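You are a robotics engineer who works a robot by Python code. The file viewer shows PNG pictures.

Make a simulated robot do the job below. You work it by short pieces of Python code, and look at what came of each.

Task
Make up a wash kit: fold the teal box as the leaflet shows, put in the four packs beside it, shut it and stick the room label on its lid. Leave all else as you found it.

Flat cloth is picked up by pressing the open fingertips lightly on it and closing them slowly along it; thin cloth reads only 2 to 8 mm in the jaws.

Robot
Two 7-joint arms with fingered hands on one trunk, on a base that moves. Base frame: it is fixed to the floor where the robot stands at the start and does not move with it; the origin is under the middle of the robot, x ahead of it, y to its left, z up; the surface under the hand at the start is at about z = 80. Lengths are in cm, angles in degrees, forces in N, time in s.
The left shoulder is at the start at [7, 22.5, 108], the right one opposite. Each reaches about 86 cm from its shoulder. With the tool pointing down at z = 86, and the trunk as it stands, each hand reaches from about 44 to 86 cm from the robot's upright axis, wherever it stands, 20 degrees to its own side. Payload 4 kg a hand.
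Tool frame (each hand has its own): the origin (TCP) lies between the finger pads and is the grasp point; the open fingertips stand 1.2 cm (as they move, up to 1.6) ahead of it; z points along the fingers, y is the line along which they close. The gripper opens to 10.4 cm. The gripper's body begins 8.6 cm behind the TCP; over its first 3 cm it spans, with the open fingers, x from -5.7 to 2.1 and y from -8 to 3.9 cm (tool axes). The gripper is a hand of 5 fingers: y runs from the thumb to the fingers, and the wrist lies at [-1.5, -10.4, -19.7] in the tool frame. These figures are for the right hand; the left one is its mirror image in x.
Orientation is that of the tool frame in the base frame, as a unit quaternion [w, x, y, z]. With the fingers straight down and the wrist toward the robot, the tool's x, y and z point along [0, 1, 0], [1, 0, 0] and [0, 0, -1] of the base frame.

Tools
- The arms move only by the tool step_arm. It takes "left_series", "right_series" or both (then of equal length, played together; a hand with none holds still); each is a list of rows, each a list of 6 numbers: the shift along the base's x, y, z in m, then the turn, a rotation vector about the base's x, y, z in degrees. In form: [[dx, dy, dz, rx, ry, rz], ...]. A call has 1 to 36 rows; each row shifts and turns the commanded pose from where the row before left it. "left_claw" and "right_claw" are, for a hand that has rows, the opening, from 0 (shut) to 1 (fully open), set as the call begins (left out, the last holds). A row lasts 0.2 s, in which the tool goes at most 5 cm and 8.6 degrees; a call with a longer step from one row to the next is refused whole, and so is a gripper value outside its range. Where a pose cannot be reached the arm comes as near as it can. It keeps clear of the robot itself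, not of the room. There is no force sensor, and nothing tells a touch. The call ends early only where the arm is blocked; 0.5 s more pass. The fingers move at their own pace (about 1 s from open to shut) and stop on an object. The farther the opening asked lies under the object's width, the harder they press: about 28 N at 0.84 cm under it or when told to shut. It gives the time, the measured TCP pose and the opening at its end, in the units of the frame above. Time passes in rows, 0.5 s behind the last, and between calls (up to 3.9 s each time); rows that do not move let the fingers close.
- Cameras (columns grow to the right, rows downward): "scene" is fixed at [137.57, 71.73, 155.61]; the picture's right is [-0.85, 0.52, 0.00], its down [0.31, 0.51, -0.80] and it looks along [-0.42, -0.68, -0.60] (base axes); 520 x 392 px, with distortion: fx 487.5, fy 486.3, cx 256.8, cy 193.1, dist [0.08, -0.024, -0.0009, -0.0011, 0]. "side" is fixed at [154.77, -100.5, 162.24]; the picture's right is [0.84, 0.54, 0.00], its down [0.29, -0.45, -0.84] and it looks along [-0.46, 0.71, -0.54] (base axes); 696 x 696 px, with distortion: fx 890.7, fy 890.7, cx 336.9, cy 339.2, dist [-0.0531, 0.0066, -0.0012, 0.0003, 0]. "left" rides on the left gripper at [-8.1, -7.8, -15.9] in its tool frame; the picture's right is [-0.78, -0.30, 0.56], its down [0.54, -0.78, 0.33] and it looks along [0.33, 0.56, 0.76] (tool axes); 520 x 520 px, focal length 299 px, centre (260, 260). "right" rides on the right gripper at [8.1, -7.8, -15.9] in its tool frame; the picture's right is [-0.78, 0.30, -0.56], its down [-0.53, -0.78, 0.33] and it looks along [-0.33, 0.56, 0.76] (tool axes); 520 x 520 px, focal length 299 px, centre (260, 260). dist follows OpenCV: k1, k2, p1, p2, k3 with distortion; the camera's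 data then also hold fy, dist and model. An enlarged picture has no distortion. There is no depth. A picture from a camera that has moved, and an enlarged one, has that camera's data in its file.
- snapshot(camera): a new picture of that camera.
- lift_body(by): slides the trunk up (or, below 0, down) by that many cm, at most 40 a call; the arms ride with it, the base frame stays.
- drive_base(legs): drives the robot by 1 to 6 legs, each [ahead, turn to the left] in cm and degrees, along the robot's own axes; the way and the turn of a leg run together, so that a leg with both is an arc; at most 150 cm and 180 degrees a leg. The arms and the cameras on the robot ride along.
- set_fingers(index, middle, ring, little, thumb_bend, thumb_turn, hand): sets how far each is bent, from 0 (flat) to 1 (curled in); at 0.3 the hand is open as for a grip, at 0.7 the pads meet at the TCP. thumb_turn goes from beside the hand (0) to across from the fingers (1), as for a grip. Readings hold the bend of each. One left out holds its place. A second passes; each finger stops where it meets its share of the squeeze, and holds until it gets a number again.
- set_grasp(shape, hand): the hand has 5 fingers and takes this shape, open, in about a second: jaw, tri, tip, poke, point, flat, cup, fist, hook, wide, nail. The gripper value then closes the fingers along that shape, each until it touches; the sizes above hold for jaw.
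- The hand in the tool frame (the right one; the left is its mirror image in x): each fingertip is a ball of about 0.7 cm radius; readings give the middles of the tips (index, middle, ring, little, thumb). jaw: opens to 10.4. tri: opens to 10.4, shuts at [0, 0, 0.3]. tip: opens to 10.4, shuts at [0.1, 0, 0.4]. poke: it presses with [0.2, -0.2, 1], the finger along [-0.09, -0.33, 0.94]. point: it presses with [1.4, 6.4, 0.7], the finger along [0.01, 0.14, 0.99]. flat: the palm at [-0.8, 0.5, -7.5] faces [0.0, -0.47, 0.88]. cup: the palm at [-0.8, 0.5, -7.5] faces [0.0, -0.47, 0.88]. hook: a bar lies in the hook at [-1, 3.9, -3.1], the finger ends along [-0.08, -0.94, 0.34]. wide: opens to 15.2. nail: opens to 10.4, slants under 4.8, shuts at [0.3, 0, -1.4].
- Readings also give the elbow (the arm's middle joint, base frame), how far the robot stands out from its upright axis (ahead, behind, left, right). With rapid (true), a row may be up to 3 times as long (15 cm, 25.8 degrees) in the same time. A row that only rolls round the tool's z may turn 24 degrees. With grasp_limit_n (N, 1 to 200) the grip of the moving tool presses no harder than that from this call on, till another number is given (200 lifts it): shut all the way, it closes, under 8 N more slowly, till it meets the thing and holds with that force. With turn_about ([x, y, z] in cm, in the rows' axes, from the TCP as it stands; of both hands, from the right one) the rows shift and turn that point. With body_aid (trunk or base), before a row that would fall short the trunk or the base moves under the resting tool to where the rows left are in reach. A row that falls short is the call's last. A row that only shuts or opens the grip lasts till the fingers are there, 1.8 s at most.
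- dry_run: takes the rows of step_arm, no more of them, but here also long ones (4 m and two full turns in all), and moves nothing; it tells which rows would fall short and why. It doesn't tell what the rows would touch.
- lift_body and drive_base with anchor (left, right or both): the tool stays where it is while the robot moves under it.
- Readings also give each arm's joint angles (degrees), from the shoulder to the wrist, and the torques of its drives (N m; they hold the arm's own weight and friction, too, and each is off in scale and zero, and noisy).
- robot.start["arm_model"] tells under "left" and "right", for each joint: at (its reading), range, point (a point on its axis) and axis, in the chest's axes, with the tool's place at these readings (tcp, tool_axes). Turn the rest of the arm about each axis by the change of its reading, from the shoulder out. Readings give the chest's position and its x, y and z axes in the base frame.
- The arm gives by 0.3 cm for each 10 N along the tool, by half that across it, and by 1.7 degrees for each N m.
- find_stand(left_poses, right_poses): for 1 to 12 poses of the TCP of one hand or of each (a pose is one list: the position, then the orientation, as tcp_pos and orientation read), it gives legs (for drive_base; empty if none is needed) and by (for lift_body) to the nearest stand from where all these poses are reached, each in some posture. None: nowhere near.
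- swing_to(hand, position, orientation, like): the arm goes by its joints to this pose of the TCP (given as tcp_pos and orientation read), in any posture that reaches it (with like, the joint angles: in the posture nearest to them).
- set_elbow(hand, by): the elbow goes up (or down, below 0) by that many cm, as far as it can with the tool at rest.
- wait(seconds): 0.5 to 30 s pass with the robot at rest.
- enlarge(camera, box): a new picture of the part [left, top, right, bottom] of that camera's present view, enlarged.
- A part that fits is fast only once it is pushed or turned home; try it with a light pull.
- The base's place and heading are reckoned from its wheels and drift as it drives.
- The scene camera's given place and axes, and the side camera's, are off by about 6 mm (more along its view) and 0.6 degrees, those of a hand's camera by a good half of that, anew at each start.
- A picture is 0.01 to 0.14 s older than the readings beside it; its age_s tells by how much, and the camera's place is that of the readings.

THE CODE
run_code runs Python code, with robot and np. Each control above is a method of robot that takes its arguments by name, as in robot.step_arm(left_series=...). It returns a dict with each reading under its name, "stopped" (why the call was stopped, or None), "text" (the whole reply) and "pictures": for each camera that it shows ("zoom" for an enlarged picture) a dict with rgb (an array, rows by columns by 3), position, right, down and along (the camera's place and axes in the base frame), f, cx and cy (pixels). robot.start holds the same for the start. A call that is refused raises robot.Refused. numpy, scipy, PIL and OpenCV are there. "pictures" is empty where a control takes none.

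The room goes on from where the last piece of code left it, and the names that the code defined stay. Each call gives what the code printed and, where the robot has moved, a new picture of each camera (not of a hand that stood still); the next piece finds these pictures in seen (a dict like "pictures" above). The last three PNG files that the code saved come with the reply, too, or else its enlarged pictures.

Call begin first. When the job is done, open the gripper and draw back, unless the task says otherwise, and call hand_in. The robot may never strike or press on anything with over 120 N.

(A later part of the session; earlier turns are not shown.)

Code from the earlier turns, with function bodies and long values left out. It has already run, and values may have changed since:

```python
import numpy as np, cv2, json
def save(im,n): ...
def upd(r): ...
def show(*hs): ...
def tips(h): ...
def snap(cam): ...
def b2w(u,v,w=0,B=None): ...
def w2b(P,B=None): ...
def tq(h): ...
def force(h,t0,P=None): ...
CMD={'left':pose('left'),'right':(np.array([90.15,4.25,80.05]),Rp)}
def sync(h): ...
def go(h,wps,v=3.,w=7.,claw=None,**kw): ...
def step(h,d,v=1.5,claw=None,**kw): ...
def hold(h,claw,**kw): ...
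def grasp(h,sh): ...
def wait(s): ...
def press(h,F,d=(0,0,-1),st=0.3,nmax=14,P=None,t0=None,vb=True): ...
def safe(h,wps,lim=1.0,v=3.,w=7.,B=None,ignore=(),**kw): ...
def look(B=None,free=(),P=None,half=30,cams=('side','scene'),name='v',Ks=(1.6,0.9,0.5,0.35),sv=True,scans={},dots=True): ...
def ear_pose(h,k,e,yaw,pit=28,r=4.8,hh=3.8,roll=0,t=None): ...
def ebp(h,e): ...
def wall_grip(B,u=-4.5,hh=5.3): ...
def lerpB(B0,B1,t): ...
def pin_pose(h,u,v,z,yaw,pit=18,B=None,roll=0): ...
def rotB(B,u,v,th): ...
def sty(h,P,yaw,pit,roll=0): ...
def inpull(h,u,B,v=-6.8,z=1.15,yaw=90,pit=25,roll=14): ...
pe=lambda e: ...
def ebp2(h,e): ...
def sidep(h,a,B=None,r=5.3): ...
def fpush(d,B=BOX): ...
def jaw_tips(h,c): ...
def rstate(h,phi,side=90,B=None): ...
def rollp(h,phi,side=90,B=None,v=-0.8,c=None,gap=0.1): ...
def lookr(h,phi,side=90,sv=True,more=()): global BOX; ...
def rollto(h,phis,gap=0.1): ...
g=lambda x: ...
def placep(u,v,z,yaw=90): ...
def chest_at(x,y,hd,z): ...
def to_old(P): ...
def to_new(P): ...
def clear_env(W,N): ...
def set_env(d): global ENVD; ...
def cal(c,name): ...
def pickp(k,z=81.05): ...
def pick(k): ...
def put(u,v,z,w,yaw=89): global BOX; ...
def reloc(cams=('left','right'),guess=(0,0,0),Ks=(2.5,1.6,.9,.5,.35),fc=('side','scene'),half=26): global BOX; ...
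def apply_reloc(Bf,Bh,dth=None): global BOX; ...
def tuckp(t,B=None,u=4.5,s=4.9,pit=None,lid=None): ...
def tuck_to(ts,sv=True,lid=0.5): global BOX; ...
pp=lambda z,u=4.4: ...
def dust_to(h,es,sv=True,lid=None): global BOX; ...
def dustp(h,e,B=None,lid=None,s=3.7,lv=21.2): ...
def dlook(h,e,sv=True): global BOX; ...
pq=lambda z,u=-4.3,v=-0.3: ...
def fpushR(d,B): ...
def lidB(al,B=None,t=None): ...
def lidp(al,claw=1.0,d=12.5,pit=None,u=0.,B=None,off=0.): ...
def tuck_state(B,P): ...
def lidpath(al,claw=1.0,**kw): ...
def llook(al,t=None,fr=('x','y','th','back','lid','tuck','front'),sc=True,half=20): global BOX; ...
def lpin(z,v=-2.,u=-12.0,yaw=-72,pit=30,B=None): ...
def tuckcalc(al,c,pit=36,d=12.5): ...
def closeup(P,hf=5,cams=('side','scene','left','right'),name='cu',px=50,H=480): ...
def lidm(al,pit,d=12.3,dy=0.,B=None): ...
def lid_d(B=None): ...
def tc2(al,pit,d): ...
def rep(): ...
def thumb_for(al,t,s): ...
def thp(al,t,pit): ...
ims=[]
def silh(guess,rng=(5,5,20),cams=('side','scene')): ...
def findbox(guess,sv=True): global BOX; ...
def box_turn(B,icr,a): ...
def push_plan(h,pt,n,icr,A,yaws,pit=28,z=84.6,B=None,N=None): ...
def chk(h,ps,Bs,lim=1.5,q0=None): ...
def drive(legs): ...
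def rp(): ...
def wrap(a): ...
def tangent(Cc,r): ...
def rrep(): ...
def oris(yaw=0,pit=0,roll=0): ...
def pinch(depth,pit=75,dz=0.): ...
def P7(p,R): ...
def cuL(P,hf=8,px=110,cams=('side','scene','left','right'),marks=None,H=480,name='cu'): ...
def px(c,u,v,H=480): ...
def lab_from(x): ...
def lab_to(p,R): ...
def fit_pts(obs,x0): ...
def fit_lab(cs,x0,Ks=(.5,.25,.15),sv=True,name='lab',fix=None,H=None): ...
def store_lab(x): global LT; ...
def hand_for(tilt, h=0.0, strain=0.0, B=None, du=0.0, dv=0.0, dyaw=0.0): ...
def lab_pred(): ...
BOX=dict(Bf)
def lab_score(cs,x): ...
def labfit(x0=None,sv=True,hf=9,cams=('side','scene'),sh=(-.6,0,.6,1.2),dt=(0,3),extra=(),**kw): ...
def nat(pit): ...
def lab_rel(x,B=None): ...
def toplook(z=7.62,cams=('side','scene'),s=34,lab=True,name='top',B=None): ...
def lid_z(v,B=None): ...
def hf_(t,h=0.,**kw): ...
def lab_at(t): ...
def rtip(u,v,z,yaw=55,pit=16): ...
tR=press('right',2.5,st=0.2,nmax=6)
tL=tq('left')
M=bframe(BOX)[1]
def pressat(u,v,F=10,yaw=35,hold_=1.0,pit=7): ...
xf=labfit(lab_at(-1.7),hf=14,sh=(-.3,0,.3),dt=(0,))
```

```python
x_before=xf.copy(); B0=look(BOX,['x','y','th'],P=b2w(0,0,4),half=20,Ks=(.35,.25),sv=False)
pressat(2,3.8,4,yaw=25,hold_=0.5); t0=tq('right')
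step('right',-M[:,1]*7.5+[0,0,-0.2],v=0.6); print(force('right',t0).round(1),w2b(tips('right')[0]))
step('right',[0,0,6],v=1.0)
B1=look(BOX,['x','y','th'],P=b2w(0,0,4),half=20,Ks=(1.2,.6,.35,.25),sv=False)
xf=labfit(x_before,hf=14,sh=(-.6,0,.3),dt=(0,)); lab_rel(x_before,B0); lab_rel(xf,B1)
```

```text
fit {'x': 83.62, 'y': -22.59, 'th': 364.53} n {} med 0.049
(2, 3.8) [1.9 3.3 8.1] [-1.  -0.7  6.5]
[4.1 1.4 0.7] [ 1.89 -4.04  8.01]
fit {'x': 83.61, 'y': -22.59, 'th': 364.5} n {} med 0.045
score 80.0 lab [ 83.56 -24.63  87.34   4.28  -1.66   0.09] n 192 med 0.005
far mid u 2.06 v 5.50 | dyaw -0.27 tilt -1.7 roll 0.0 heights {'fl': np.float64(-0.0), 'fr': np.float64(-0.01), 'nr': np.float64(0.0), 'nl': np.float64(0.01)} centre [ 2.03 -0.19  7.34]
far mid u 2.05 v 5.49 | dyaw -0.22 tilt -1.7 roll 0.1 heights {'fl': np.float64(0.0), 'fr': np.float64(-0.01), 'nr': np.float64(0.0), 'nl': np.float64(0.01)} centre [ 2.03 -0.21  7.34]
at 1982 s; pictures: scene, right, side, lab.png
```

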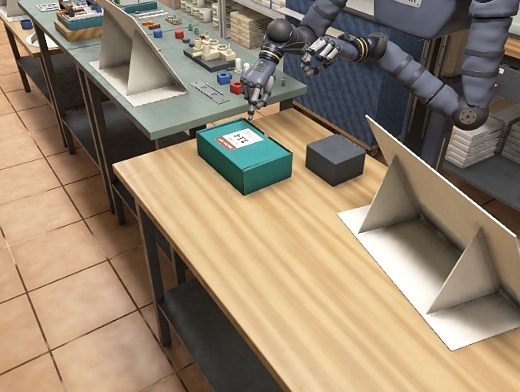

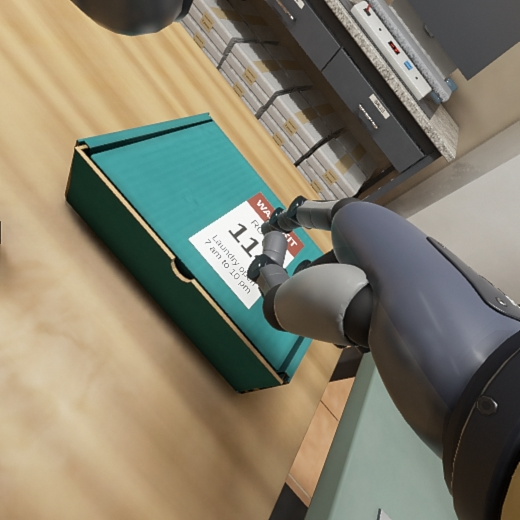

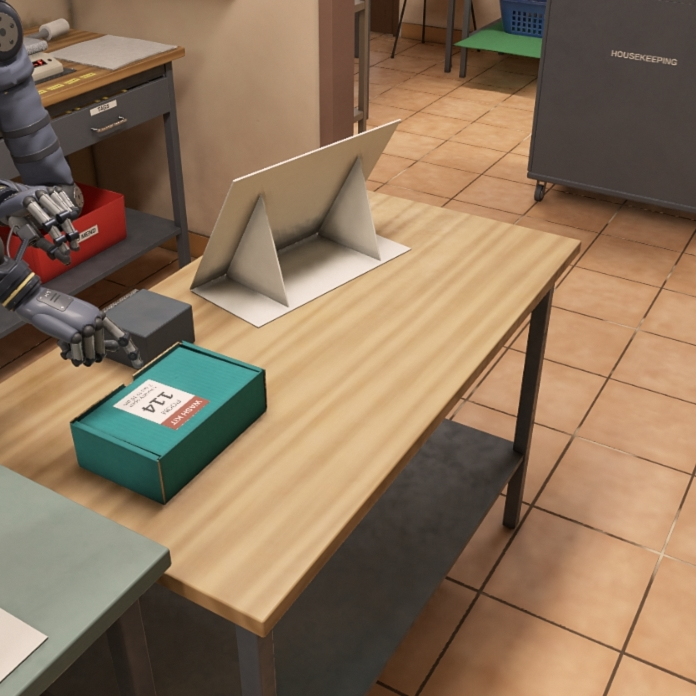

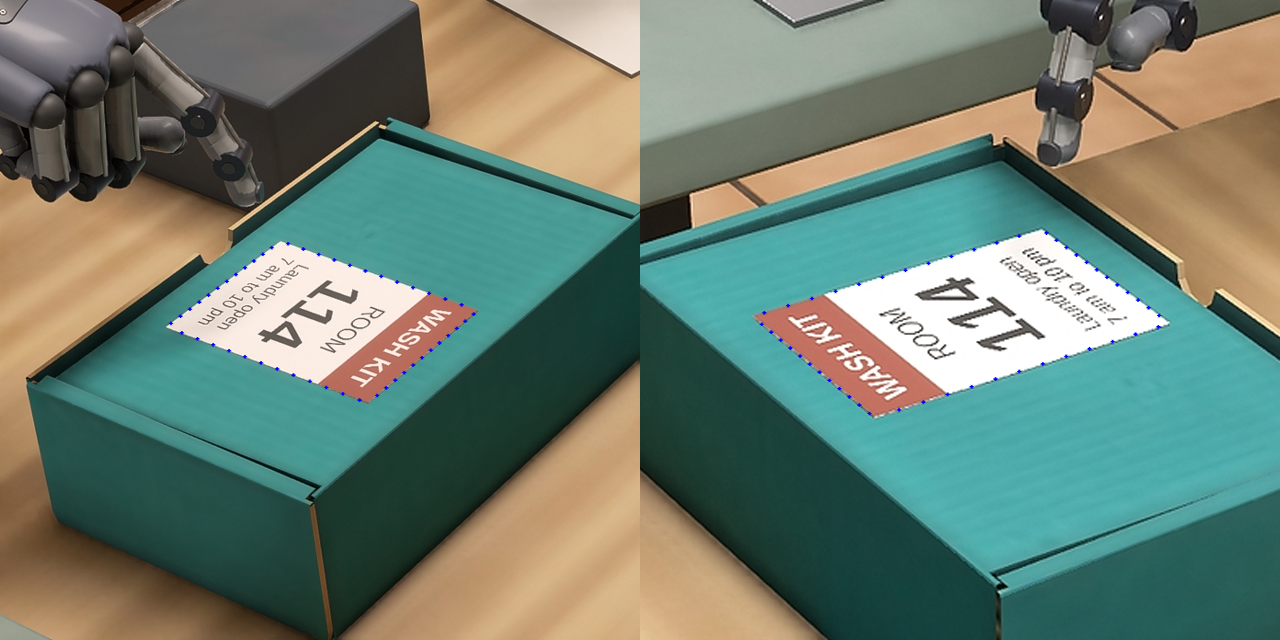

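```python
safe('right',[(CMD['right'][0]+np.array([-4,-4,10.]),oris(15,25))],lim=1.0)
r=upd(robot.lift_body(by=8)); sync('left'); sync('right')
grasp('left','jaw'); grasp('right','jaw'); sync('left'); sync('right')
hold('left',1.0,grasp_limit_n=200); hold('right',1.0)
drive([[-14,0]]); wait(20); show()
ims=[]
for cam in ('side','scene'):
    a=robot.start['pictures'][cam]['rgb']; b=snap(cam)['rgb']; d=np.clip(np.abs(cv2.GaussianBlur(a,(3,3),0).astype(int)-cv2.GaussianBlur(b,(3,3),0)).max(2)*3,0,255).astype(np.uint8)
    row=np.hstack([a,b,np.dstack([d]*3)]); ims.append(cv2.resize(row,(1900,int(row.shape[0]*1900/row.shape[1]))))
save(np.vstack(ims),'diff')
```

```text
BAD (0, [73.6, -29.8, 94.9], 0.0, {'other': (0.9, 'cam')})
Traceback (most recent call last):
  File "code286", line 1, in <module>
    safe('right',[(CMD['right'][0]+np.array([-4,-4,10.]),oris(15,25))],lim=1.0)
    ~~~~^^^^^^^^^^^^^^^^^^^^^^^^^^^^^^^^^^^^^^^^^^^^^^^^^^^^^^^^^^^^^^^^^^^^^^^
  File "code50", line 10, in safe
    raise Short('unsafe path')
Short: unsafe path
at 1982 s; pictures: none, as the robot has not moved
```

```python
safe('left',[(CMD['left'][0]+np.array([-2,9,1.]),None)],lim=1.5)
safe('right',[(CMD['right'][0]+np.array([-1,-6,2.]),None),(CMD['right'][0]+np.array([-4,-9,10.]),oris(12,25))],lim=1.5)
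r=upd(robot.lift_body(by=8)); sync('left'); sync('right')
grasp('left','jaw'); grasp('right','jaw'); sync('left'); sync('right')
hold('left',1.0,grasp_limit_n=200); hold('right',1.0)
drive([[-14,0]]); wait(20); show()
ims=[]
for cam in ('side','scene'):
    a=robot.start['pictures'][cam]['rgb']; b=snap(cam)['rgb']; d=np.clip(np.abs(cv2.GaussianBlur(a,(3,3),0).astype(int)-cv2.GaussianBlur(b,(3,3),0)).max(2)*3,0,255).astype(np.uint8)
    row=np.hstack([a,b,np.dstack([d]*3)]); ims.append(cv2.resize(row,(1900,int(row.shape[0]*1900/row.shape[1]))))
save(np.vstack(ims),'diff')
```

```text
None [5.27, -23.86, 1.7] []
left [ 48.38 -12.66 113.56] z [ 0.82  0.01 -0.57] y [0.57 0.   0.82] w 9.58 J [0.4, 30.6, -51.9, 140.3, -60.2, -65.0, 64.2] el [12.27, 14.24, 105.45]
right [ 57.13 -38.04 110.63] z [ 0.41  0.09 -0.91] y [0.89 0.19 0.42] w 10.11 J [12.6, 27.0, -20.9, 132.9, 8.9, -73.5, 26.4] el [21.45, -60.39, 105.94]
at 2012 s; pictures: scene, right, left, side, diff.png
```

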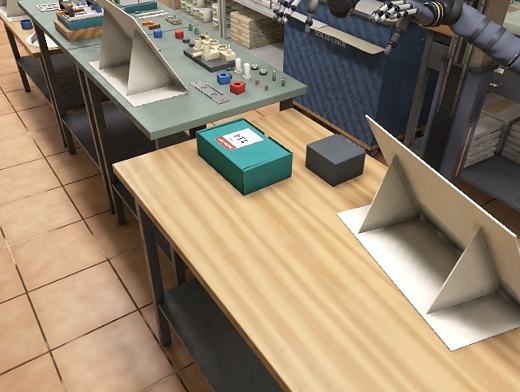

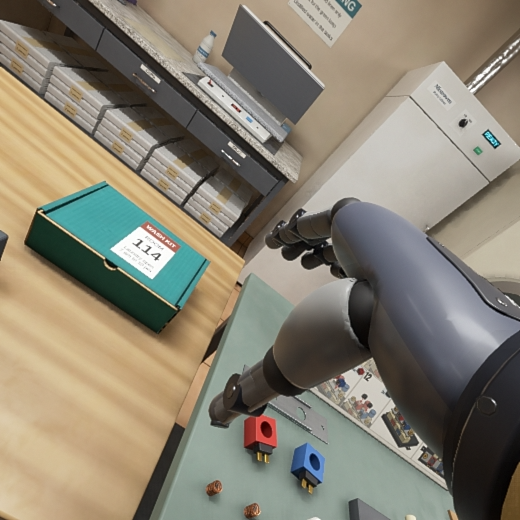

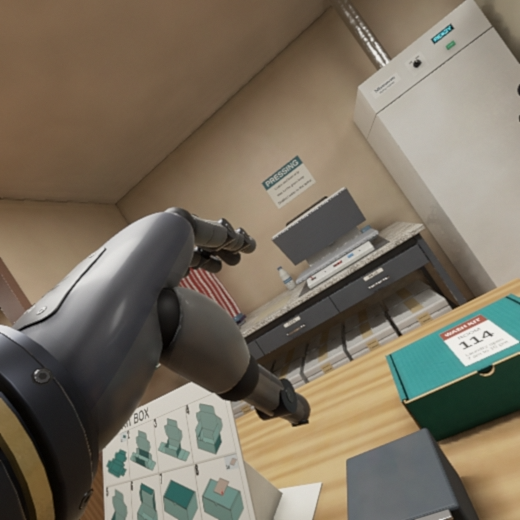

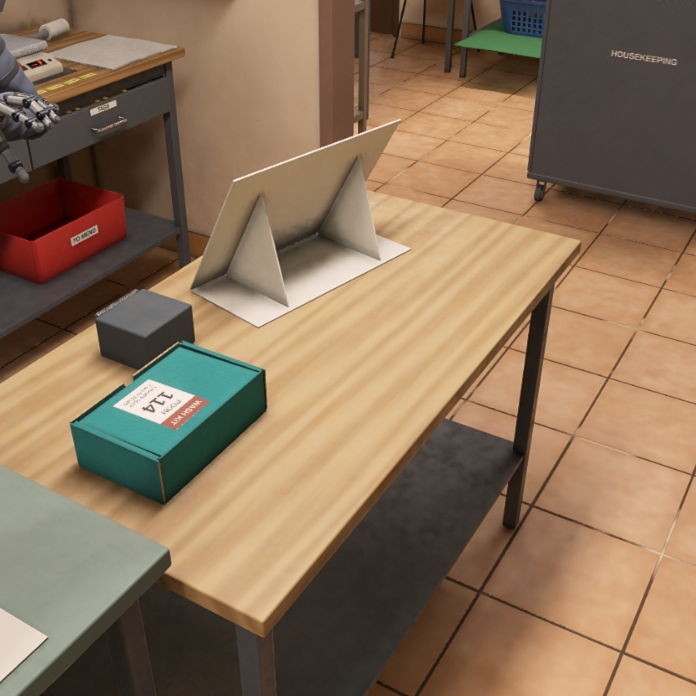

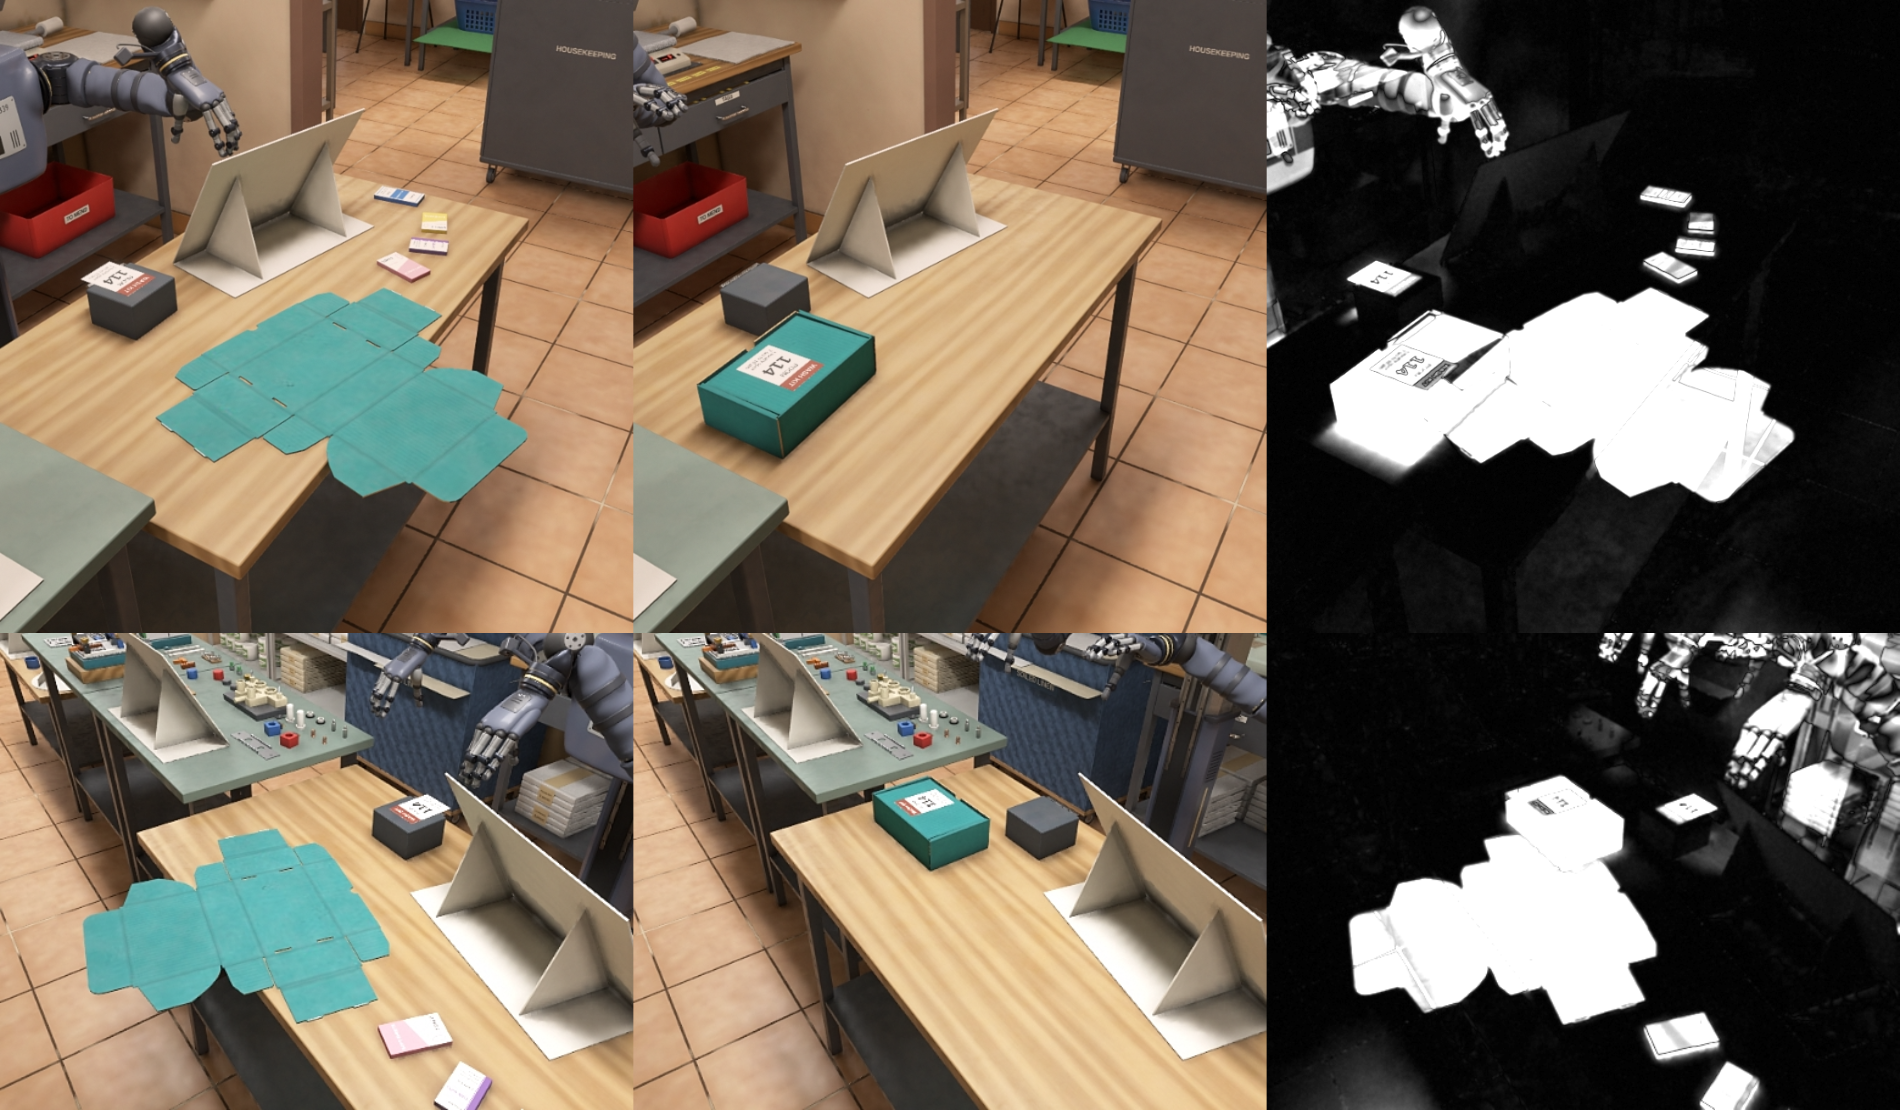

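```python
BOX=look(BOX,['x','y','th'],P=b2w(0,0,4),half=20,Ks=(.35,.25),sv=False)
xf=labfit(xf,hf=16,sh=(0,),dt=(0,)); lab_rel(xf)
toplook(z=7.4);
```

```text
fit {'x': 83.6, 'y': -22.58, 'th': 364.53} n {} med 0.045
score 80.0 lab [ 83.56 -24.63  87.35   4.27  -1.63   0.08] n 192 med 0.008
far mid u 2.07 v 5.50 | dyaw -0.26 tilt -1.6 roll 0.1 heights {'fl': np.float64(0.01), 'fr': np.float64(-0.0), 'nr': np.float64(0.01), 'nl': np.float64(0.02)} centre [ 2.04 -0.2   7.35]
at 2016 s; pictures: lab.png, top.png
```

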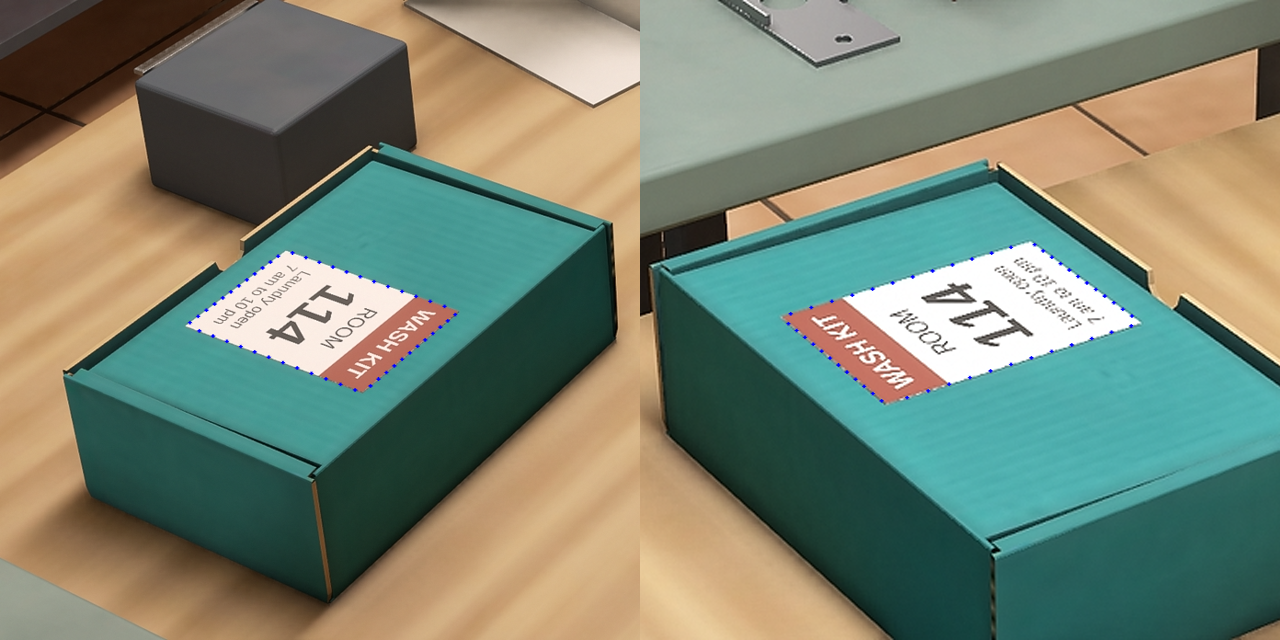

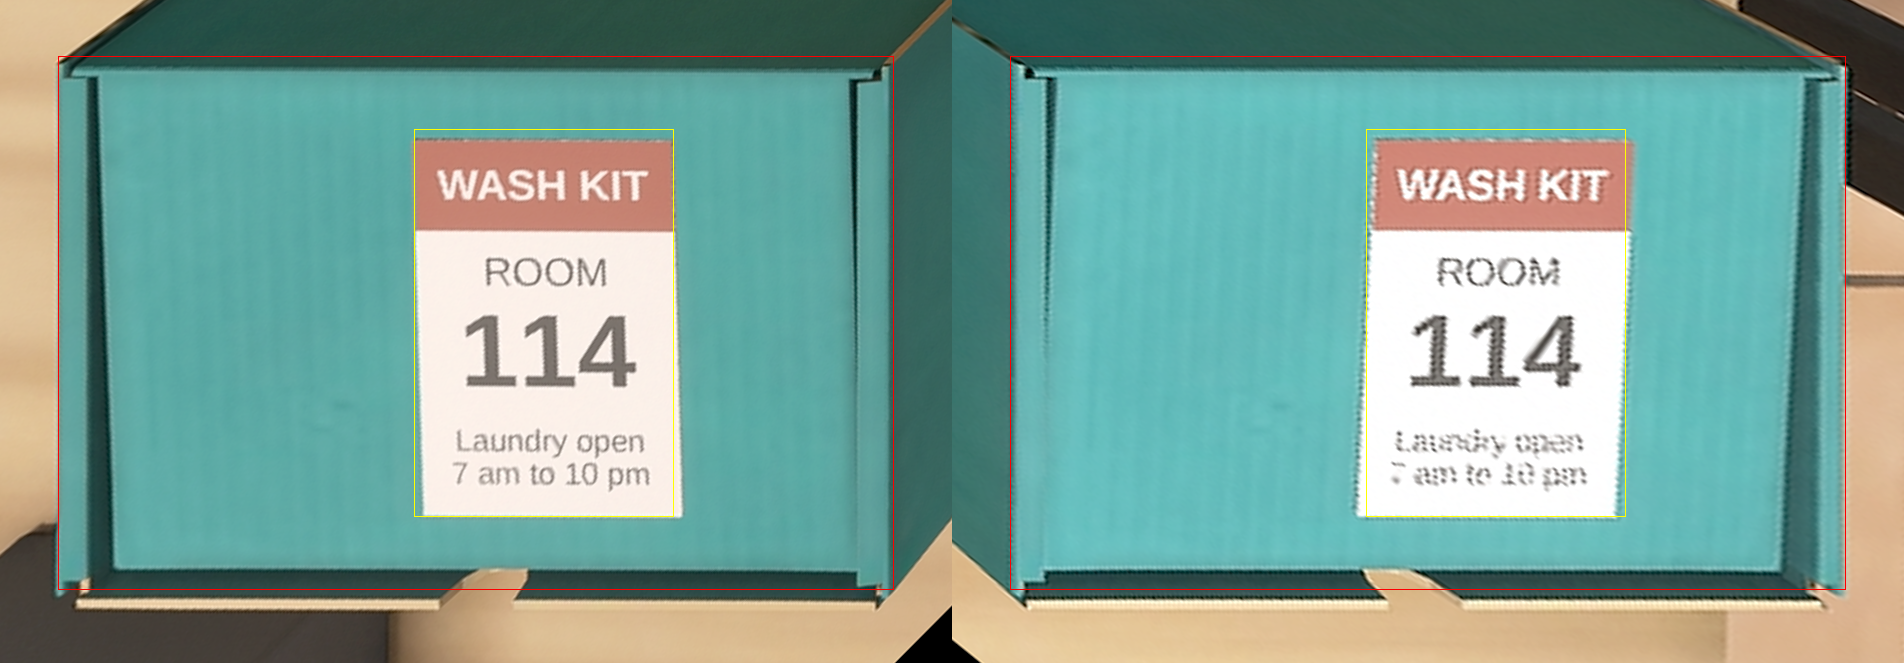

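Request:
hand_in()

```text
Handed in.
```

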